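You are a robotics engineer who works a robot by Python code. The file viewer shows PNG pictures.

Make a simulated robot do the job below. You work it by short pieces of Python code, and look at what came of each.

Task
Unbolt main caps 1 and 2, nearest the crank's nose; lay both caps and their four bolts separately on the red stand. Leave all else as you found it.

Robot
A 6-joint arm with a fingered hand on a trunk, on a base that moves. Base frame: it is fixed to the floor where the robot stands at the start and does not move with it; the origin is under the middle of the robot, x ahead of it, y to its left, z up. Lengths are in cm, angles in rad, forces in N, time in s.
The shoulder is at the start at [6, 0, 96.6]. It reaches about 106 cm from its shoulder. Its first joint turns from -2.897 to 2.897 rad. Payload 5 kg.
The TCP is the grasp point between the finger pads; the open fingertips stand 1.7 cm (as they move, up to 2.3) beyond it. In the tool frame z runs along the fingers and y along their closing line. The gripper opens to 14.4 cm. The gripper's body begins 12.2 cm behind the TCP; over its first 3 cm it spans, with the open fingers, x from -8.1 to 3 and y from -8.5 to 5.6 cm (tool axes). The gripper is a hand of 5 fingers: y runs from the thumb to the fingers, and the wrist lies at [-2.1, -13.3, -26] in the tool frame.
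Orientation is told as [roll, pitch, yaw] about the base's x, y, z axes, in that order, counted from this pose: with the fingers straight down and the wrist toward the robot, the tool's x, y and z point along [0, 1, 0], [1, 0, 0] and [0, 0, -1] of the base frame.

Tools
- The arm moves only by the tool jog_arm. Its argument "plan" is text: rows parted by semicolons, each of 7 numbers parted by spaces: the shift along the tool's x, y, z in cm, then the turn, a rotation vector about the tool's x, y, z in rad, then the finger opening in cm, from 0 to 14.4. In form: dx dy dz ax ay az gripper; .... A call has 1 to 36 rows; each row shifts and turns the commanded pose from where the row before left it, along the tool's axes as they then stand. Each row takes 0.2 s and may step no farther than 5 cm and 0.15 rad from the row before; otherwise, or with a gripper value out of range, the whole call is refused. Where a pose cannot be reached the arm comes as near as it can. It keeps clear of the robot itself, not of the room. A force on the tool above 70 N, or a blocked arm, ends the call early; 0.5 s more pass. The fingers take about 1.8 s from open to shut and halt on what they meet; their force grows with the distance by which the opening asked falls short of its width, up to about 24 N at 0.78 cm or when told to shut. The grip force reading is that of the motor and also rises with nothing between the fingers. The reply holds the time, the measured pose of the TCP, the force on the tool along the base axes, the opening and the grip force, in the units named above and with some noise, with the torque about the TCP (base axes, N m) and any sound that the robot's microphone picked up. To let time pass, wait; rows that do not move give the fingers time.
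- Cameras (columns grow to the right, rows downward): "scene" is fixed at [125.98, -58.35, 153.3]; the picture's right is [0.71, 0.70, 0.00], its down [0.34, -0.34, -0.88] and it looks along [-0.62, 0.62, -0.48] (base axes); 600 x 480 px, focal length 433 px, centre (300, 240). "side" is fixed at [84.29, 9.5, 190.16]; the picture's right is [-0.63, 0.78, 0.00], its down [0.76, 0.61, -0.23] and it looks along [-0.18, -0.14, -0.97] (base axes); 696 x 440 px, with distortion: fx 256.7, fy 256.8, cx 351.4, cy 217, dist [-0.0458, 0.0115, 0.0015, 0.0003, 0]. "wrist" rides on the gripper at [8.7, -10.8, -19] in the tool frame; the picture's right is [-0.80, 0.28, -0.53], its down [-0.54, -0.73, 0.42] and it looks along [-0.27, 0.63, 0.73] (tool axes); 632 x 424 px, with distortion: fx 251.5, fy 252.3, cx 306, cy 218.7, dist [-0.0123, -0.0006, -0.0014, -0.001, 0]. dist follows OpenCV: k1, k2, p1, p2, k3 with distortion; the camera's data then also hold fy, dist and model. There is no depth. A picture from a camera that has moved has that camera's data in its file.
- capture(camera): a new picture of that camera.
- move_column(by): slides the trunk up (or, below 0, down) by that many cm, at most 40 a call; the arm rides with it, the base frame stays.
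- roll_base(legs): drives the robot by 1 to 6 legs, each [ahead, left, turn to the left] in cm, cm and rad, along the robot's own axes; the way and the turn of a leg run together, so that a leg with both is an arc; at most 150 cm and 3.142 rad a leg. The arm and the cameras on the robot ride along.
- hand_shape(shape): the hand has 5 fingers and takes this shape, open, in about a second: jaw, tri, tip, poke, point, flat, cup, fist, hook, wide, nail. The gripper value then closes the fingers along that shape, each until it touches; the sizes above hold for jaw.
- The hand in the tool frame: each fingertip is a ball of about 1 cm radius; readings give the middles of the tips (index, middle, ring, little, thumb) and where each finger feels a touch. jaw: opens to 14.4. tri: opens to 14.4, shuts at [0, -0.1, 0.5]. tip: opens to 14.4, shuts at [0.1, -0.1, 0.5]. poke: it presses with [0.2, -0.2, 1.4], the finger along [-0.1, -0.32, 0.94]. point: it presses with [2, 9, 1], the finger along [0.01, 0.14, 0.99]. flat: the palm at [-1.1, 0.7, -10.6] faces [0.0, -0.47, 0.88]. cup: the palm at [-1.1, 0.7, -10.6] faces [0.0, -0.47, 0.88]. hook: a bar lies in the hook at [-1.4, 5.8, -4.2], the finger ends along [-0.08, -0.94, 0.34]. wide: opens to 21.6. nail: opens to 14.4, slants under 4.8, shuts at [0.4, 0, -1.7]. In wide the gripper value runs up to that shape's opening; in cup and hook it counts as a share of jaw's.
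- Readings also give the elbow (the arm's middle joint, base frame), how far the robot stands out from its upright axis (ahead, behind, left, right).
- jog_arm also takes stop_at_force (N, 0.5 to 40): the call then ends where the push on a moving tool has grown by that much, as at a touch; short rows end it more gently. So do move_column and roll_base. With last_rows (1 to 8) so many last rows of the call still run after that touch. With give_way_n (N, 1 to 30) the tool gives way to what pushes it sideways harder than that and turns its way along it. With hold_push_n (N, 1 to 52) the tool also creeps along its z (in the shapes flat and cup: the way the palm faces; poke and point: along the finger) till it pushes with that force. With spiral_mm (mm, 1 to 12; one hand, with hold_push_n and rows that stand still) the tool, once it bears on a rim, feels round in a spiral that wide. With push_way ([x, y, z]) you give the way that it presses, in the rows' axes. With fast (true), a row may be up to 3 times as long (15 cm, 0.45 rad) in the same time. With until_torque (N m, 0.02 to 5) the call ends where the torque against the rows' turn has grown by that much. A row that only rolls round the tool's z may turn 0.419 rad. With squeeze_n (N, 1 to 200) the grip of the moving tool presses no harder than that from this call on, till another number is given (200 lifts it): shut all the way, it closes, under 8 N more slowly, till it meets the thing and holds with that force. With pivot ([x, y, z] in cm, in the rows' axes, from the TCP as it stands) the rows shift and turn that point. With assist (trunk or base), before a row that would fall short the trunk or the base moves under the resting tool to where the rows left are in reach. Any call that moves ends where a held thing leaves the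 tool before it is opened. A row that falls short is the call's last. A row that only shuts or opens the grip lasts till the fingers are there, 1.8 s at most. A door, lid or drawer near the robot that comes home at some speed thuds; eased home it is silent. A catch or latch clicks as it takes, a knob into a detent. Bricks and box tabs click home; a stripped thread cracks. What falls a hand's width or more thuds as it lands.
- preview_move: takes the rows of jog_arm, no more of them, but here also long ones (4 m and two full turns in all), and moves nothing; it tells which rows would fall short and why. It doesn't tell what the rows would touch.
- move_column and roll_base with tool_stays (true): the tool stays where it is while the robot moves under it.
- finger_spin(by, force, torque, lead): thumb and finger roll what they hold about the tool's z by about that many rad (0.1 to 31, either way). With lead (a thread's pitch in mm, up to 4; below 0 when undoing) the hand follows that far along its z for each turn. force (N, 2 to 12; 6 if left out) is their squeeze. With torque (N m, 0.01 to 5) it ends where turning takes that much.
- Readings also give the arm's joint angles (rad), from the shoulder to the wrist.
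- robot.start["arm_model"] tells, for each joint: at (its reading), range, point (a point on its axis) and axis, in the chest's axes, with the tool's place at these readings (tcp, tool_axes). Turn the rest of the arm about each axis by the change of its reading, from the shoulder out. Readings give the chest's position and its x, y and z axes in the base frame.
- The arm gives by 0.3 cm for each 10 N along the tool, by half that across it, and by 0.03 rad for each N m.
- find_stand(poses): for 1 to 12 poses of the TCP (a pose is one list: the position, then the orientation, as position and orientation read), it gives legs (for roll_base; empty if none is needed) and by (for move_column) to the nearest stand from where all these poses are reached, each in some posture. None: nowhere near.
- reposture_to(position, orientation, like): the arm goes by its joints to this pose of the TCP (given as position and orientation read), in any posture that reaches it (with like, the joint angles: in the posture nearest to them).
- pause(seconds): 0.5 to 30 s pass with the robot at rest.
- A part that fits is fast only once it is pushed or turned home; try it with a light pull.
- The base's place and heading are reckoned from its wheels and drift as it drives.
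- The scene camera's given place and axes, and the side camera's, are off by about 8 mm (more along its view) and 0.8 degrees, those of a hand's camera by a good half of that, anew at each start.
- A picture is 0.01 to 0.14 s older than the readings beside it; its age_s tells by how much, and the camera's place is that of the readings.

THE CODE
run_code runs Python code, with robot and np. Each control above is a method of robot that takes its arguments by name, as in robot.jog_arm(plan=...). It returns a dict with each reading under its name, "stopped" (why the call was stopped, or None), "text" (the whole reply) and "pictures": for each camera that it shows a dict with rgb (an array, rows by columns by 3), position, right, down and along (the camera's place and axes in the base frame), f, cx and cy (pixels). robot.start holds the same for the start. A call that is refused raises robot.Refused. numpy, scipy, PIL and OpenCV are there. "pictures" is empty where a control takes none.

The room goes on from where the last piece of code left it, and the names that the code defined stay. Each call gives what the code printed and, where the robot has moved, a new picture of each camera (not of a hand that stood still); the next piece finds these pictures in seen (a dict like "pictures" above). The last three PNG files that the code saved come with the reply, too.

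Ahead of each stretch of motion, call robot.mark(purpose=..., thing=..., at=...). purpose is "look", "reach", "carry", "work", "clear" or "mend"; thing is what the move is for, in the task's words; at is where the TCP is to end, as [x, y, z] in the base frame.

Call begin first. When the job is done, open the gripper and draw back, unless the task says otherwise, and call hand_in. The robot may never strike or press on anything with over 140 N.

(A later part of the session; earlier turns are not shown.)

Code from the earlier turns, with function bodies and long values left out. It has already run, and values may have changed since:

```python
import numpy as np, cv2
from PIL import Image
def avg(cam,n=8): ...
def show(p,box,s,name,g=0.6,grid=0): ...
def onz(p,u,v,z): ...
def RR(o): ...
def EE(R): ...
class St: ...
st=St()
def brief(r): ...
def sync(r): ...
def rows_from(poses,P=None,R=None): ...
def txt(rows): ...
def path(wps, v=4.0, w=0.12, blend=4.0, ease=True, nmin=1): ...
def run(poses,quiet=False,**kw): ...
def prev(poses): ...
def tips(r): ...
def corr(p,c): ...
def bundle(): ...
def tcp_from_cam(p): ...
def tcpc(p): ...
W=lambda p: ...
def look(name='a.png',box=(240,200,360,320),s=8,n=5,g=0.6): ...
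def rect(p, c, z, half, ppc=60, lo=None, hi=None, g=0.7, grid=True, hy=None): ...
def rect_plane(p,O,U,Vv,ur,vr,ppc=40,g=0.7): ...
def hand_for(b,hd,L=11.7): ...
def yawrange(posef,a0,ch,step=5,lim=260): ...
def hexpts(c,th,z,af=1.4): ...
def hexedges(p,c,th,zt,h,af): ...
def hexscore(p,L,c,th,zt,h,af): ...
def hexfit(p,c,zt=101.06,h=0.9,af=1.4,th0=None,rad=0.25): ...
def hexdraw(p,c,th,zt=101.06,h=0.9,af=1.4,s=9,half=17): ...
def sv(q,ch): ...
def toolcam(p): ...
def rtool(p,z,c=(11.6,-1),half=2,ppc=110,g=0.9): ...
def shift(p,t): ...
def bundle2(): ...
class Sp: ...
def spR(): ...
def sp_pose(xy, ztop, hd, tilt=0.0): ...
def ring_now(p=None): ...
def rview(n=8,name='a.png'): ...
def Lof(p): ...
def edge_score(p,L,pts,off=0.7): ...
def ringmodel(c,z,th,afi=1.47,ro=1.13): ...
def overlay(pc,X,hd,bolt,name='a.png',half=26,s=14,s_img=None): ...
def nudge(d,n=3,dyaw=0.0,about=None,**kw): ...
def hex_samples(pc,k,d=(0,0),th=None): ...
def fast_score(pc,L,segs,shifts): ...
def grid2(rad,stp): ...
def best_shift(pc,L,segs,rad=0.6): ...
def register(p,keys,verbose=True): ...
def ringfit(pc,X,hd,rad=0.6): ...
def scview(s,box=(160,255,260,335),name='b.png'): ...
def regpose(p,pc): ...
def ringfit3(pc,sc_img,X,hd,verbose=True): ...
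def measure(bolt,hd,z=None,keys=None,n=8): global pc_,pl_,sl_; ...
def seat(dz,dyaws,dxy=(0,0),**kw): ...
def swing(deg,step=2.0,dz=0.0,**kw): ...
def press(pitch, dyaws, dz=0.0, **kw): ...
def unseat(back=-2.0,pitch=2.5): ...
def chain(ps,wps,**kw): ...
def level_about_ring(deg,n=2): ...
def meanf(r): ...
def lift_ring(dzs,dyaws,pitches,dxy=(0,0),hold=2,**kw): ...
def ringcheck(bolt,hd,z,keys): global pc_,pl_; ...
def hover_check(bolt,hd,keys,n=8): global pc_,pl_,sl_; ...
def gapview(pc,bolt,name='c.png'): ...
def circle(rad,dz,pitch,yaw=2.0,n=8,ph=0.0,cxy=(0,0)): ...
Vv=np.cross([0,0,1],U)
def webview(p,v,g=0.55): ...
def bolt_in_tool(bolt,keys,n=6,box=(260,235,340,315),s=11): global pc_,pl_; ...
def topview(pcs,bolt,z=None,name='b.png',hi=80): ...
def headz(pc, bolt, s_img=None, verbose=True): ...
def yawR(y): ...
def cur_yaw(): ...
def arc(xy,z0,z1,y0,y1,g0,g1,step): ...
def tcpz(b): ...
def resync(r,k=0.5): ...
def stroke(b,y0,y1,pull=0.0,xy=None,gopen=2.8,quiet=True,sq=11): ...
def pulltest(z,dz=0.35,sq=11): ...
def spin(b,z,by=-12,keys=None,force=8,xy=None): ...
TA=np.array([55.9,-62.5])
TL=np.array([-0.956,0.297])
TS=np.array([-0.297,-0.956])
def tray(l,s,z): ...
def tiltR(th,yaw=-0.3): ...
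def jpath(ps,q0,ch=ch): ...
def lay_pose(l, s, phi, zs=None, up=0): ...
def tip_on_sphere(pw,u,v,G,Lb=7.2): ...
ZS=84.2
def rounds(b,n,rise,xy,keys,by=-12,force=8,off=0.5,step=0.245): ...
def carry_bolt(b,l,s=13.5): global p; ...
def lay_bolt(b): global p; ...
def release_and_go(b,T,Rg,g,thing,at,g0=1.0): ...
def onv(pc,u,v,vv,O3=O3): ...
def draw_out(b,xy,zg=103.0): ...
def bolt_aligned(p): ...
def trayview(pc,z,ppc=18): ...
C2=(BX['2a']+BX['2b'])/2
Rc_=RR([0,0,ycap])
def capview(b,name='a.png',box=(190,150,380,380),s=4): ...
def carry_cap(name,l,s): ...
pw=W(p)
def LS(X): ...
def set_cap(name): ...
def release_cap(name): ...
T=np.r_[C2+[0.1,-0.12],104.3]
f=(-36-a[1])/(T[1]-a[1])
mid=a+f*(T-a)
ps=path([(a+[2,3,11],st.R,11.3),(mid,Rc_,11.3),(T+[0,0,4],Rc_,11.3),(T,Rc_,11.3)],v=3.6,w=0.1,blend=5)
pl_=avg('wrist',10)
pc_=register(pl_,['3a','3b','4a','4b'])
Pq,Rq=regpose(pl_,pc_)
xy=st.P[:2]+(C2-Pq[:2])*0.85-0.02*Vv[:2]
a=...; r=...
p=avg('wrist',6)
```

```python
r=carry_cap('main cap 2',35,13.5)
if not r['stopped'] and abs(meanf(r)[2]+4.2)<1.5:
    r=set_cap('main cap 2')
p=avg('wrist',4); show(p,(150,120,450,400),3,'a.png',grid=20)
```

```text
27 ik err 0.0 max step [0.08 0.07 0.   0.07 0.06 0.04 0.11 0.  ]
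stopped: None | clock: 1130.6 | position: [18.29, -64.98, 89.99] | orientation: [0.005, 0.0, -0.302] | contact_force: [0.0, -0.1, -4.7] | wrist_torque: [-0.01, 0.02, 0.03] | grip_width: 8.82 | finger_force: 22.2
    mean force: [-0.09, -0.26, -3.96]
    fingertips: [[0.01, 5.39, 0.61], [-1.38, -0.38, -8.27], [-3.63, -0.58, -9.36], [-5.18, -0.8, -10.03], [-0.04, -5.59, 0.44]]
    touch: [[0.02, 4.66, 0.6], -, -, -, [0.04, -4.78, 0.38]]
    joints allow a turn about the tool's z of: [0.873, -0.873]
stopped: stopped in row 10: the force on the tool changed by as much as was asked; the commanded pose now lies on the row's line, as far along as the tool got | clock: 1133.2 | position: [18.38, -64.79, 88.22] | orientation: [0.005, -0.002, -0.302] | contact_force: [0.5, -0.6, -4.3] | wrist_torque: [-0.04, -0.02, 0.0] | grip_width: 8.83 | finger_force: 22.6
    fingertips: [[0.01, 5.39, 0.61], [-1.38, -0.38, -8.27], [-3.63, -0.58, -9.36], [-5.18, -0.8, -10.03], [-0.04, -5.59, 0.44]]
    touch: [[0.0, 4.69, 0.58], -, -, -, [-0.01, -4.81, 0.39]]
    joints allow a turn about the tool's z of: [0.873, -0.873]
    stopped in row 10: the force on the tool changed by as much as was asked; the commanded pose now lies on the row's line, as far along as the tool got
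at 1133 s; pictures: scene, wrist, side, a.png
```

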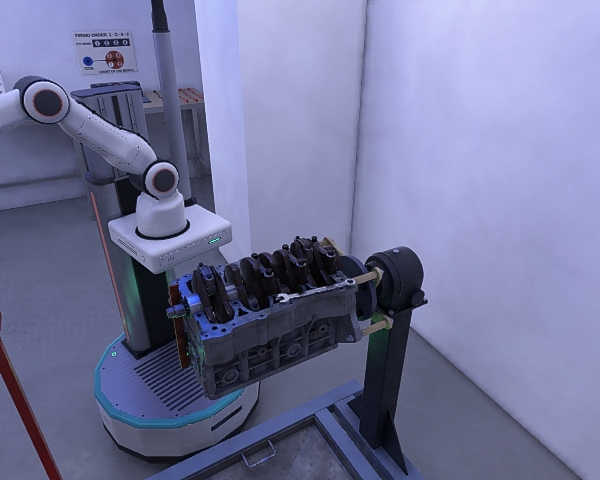

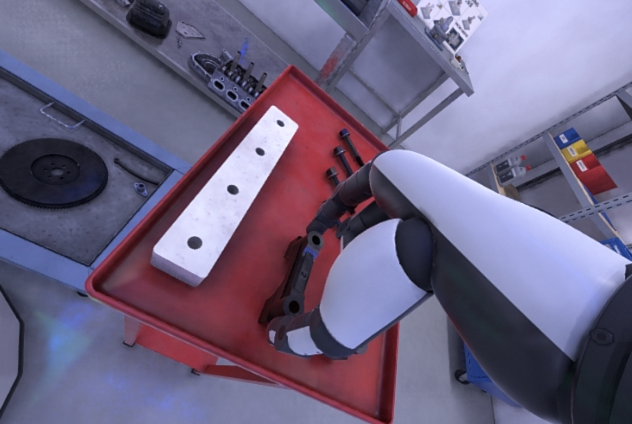

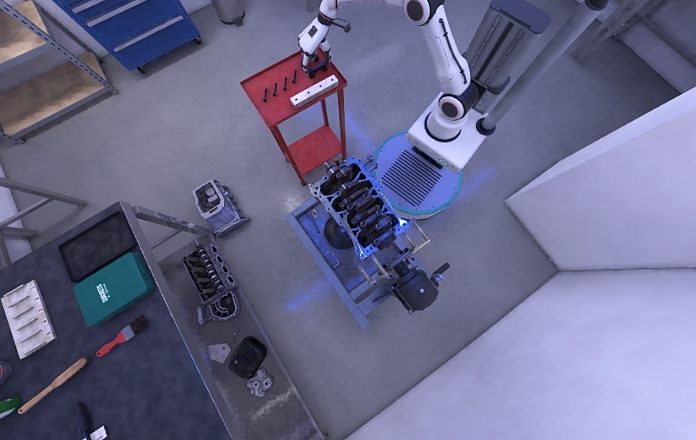

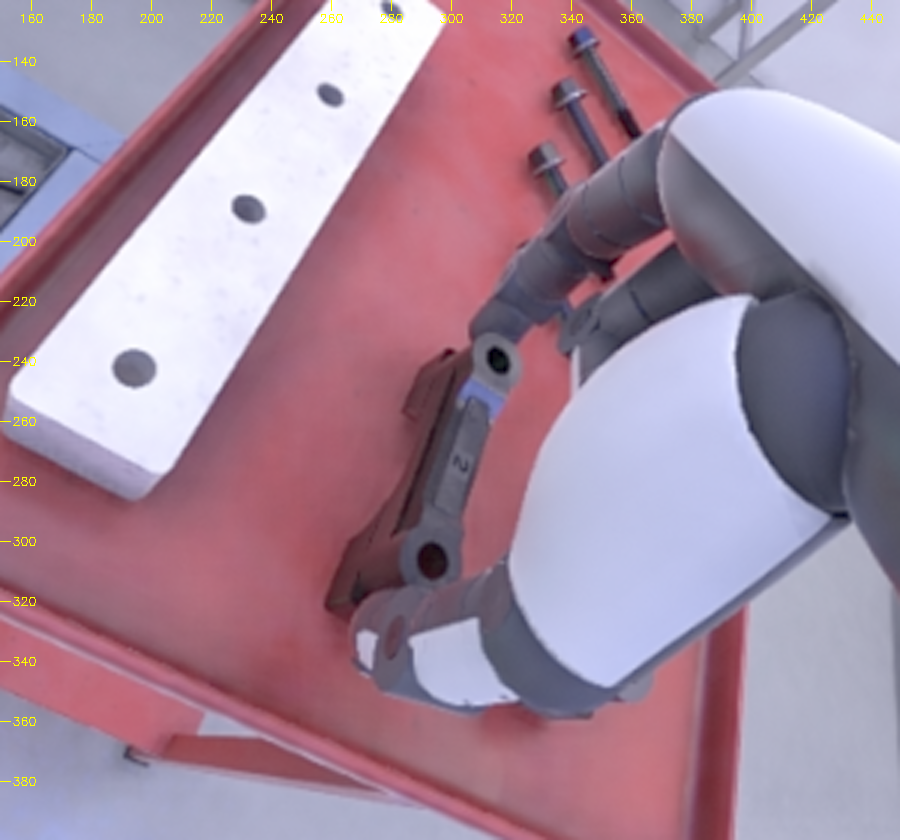

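```python
a=st.P.copy(); b=a-[0,0,0.15]; T=np.array([22.,-55.,108.])
robot.mark(purpose='clear',thing='main cap 2',at=T.tolist())
ps=[(b,st.R,8.0),(b,st.R,8.0),(b,st.R,8.7),(b,st.R,9.3),(b,st.R,10.0),(b,st.R,10.7),(a+[0,0,0.4],st.R,11.2),(a+[0,0,1.3],st.R,11.4),(a+[0,0,2.8],st.R,11.6)]
ps=chain(ps,[(a+[0,0,9],st.R,12.5),(T,st.R,13.0)],v=2.6,blend=4,ease=False)
r=run(ps+[ps[-1]])
p=avg('wrist',8); show(p,(170,130,470,424),3,'a.png')
sd=avg('side',10); show(sd,(230,35,360,135),8,'b.png')
sc=avg('scene',10); show(sc,(150,215,400,360),5,'c.png')
```

```text
stopped: None | clock: 1138.1 | position: [22.01, -54.86, 107.92] | orientation: [0.003, 0.0, -0.302] | contact_force: [0.3, 0.3, -0.6] | wrist_torque: [-0.02, 0.0, 0.01] | grip_width: 13.0 | finger_force: 0.1
    fingertips: [[0.04, 7.61, 0.59], [-1.26, -0.5, -6.7], [-3.59, -1.09, -7.89], [-5.17, -1.15, -8.76], [-0.02, -7.66, 0.39]]
    joints allow a turn about the tool's z of: [3.316, -0.873]
at 1138 s; pictures: scene, wrist, side, a.png, b.png, c.png
```

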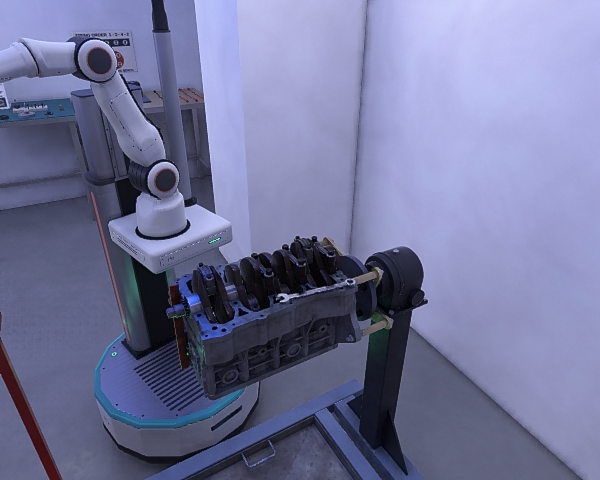

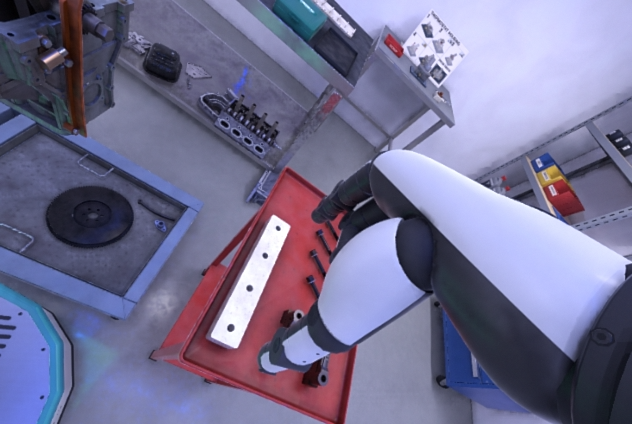

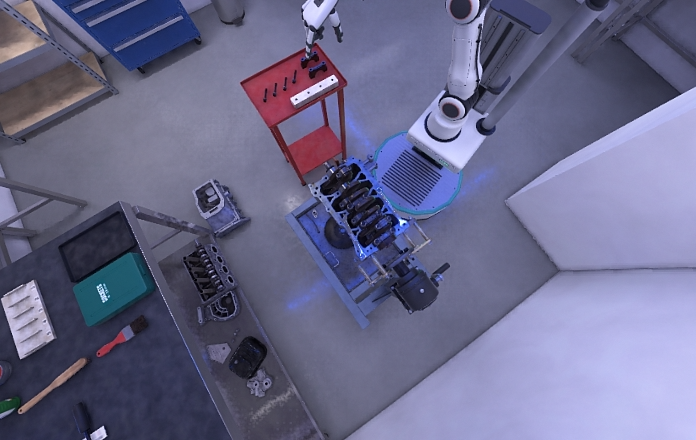

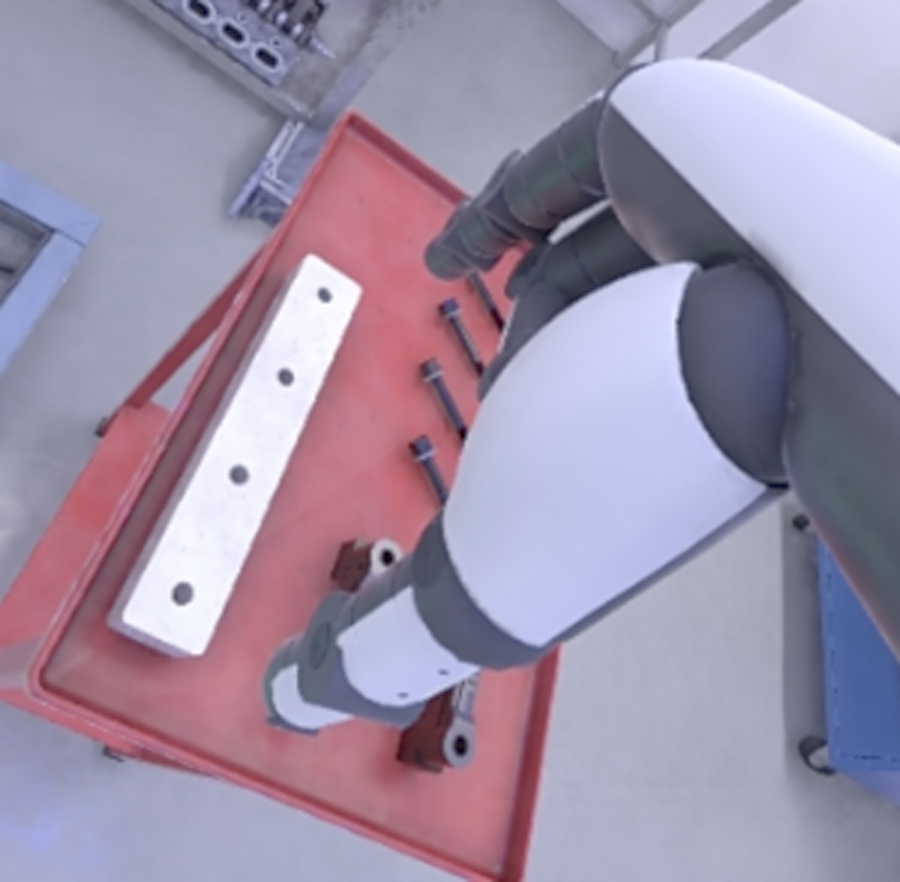

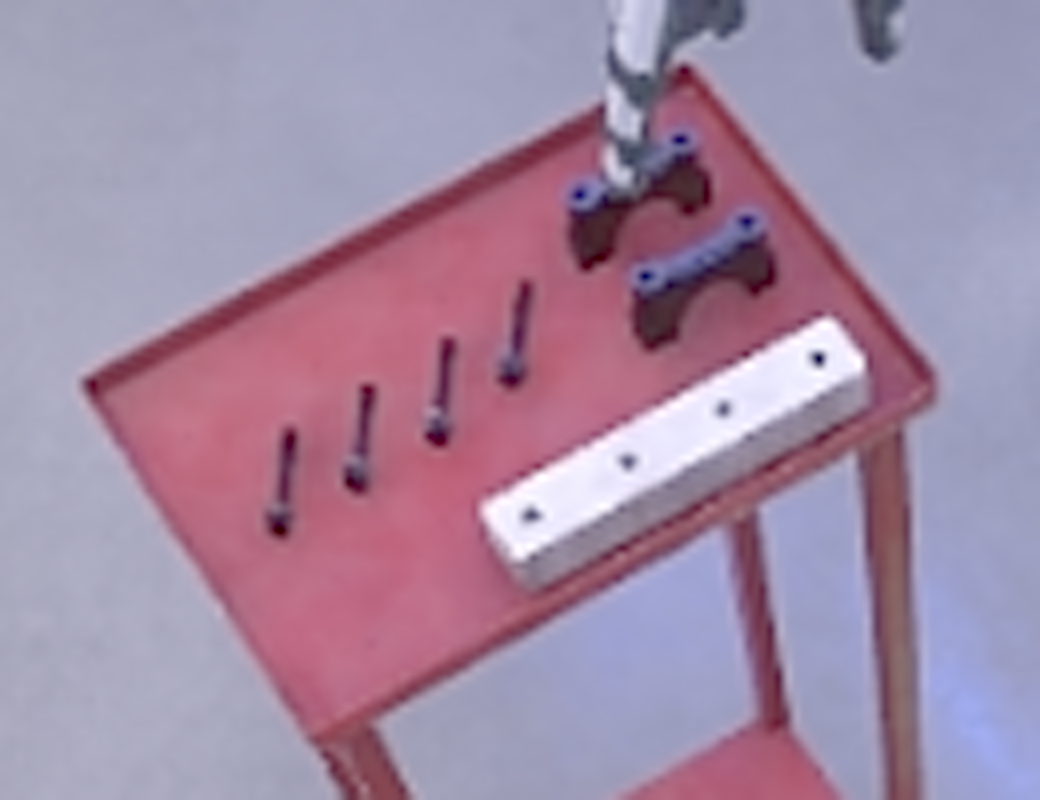

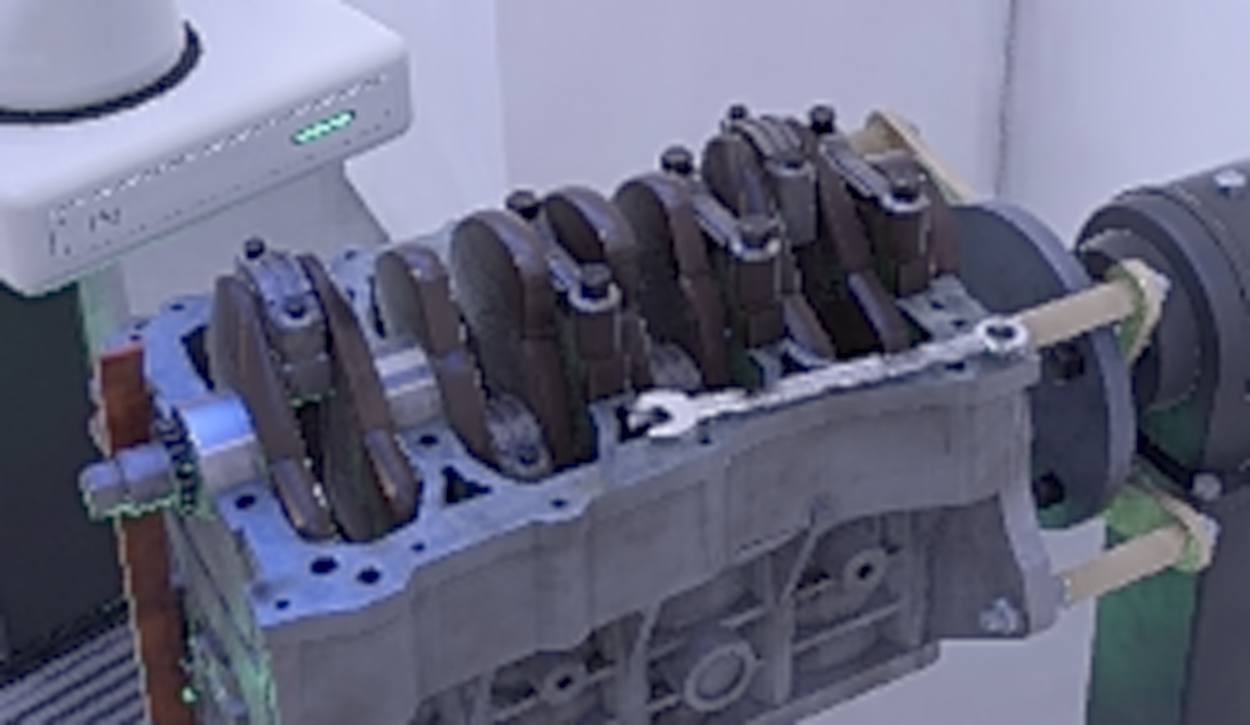

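```python
def side_by_side(p0,p1,box,s,name):
    ims=[np.asarray(Image.fromarray(np.clip(np.asarray(q['rgb']),0,255).astype(np.uint8)).crop(box).resize(((box[2]-box[0])*s,(box[3]-box[1])*s),Image.BICUBIC)) for q in (p0,p1)]
    Image.fromarray((255*(np.hstack(ims)/255.)**0.7).astype(np.uint8)).save(name)
side_by_side(robot.start['pictures']['side'],sd,(230,35,450,330),3,'a.png')
side_by_side(robot.start['pictures']['scene'],sc,(155,220,385,400),3,'b.png')
```

```text
at 1138 s; pictures: a.png, b.png
```

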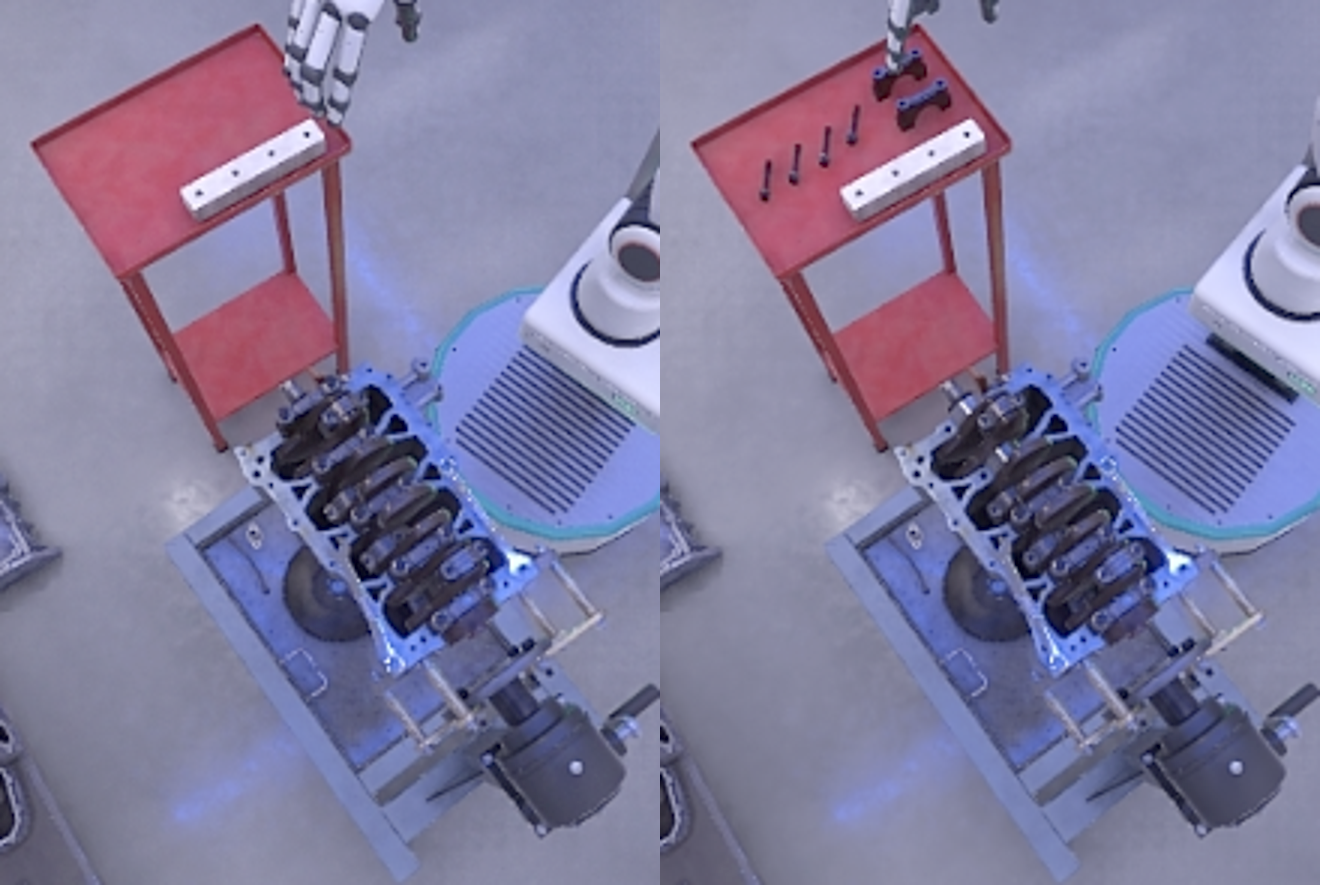

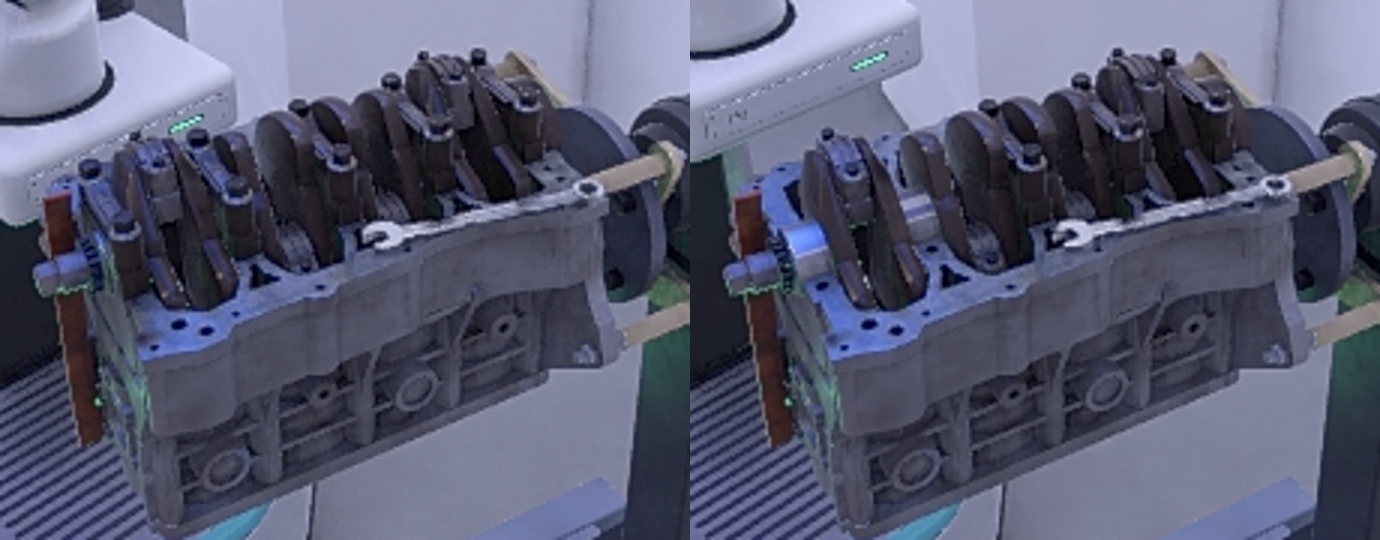

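Request:
hand_in()

```text
Handed in.
```

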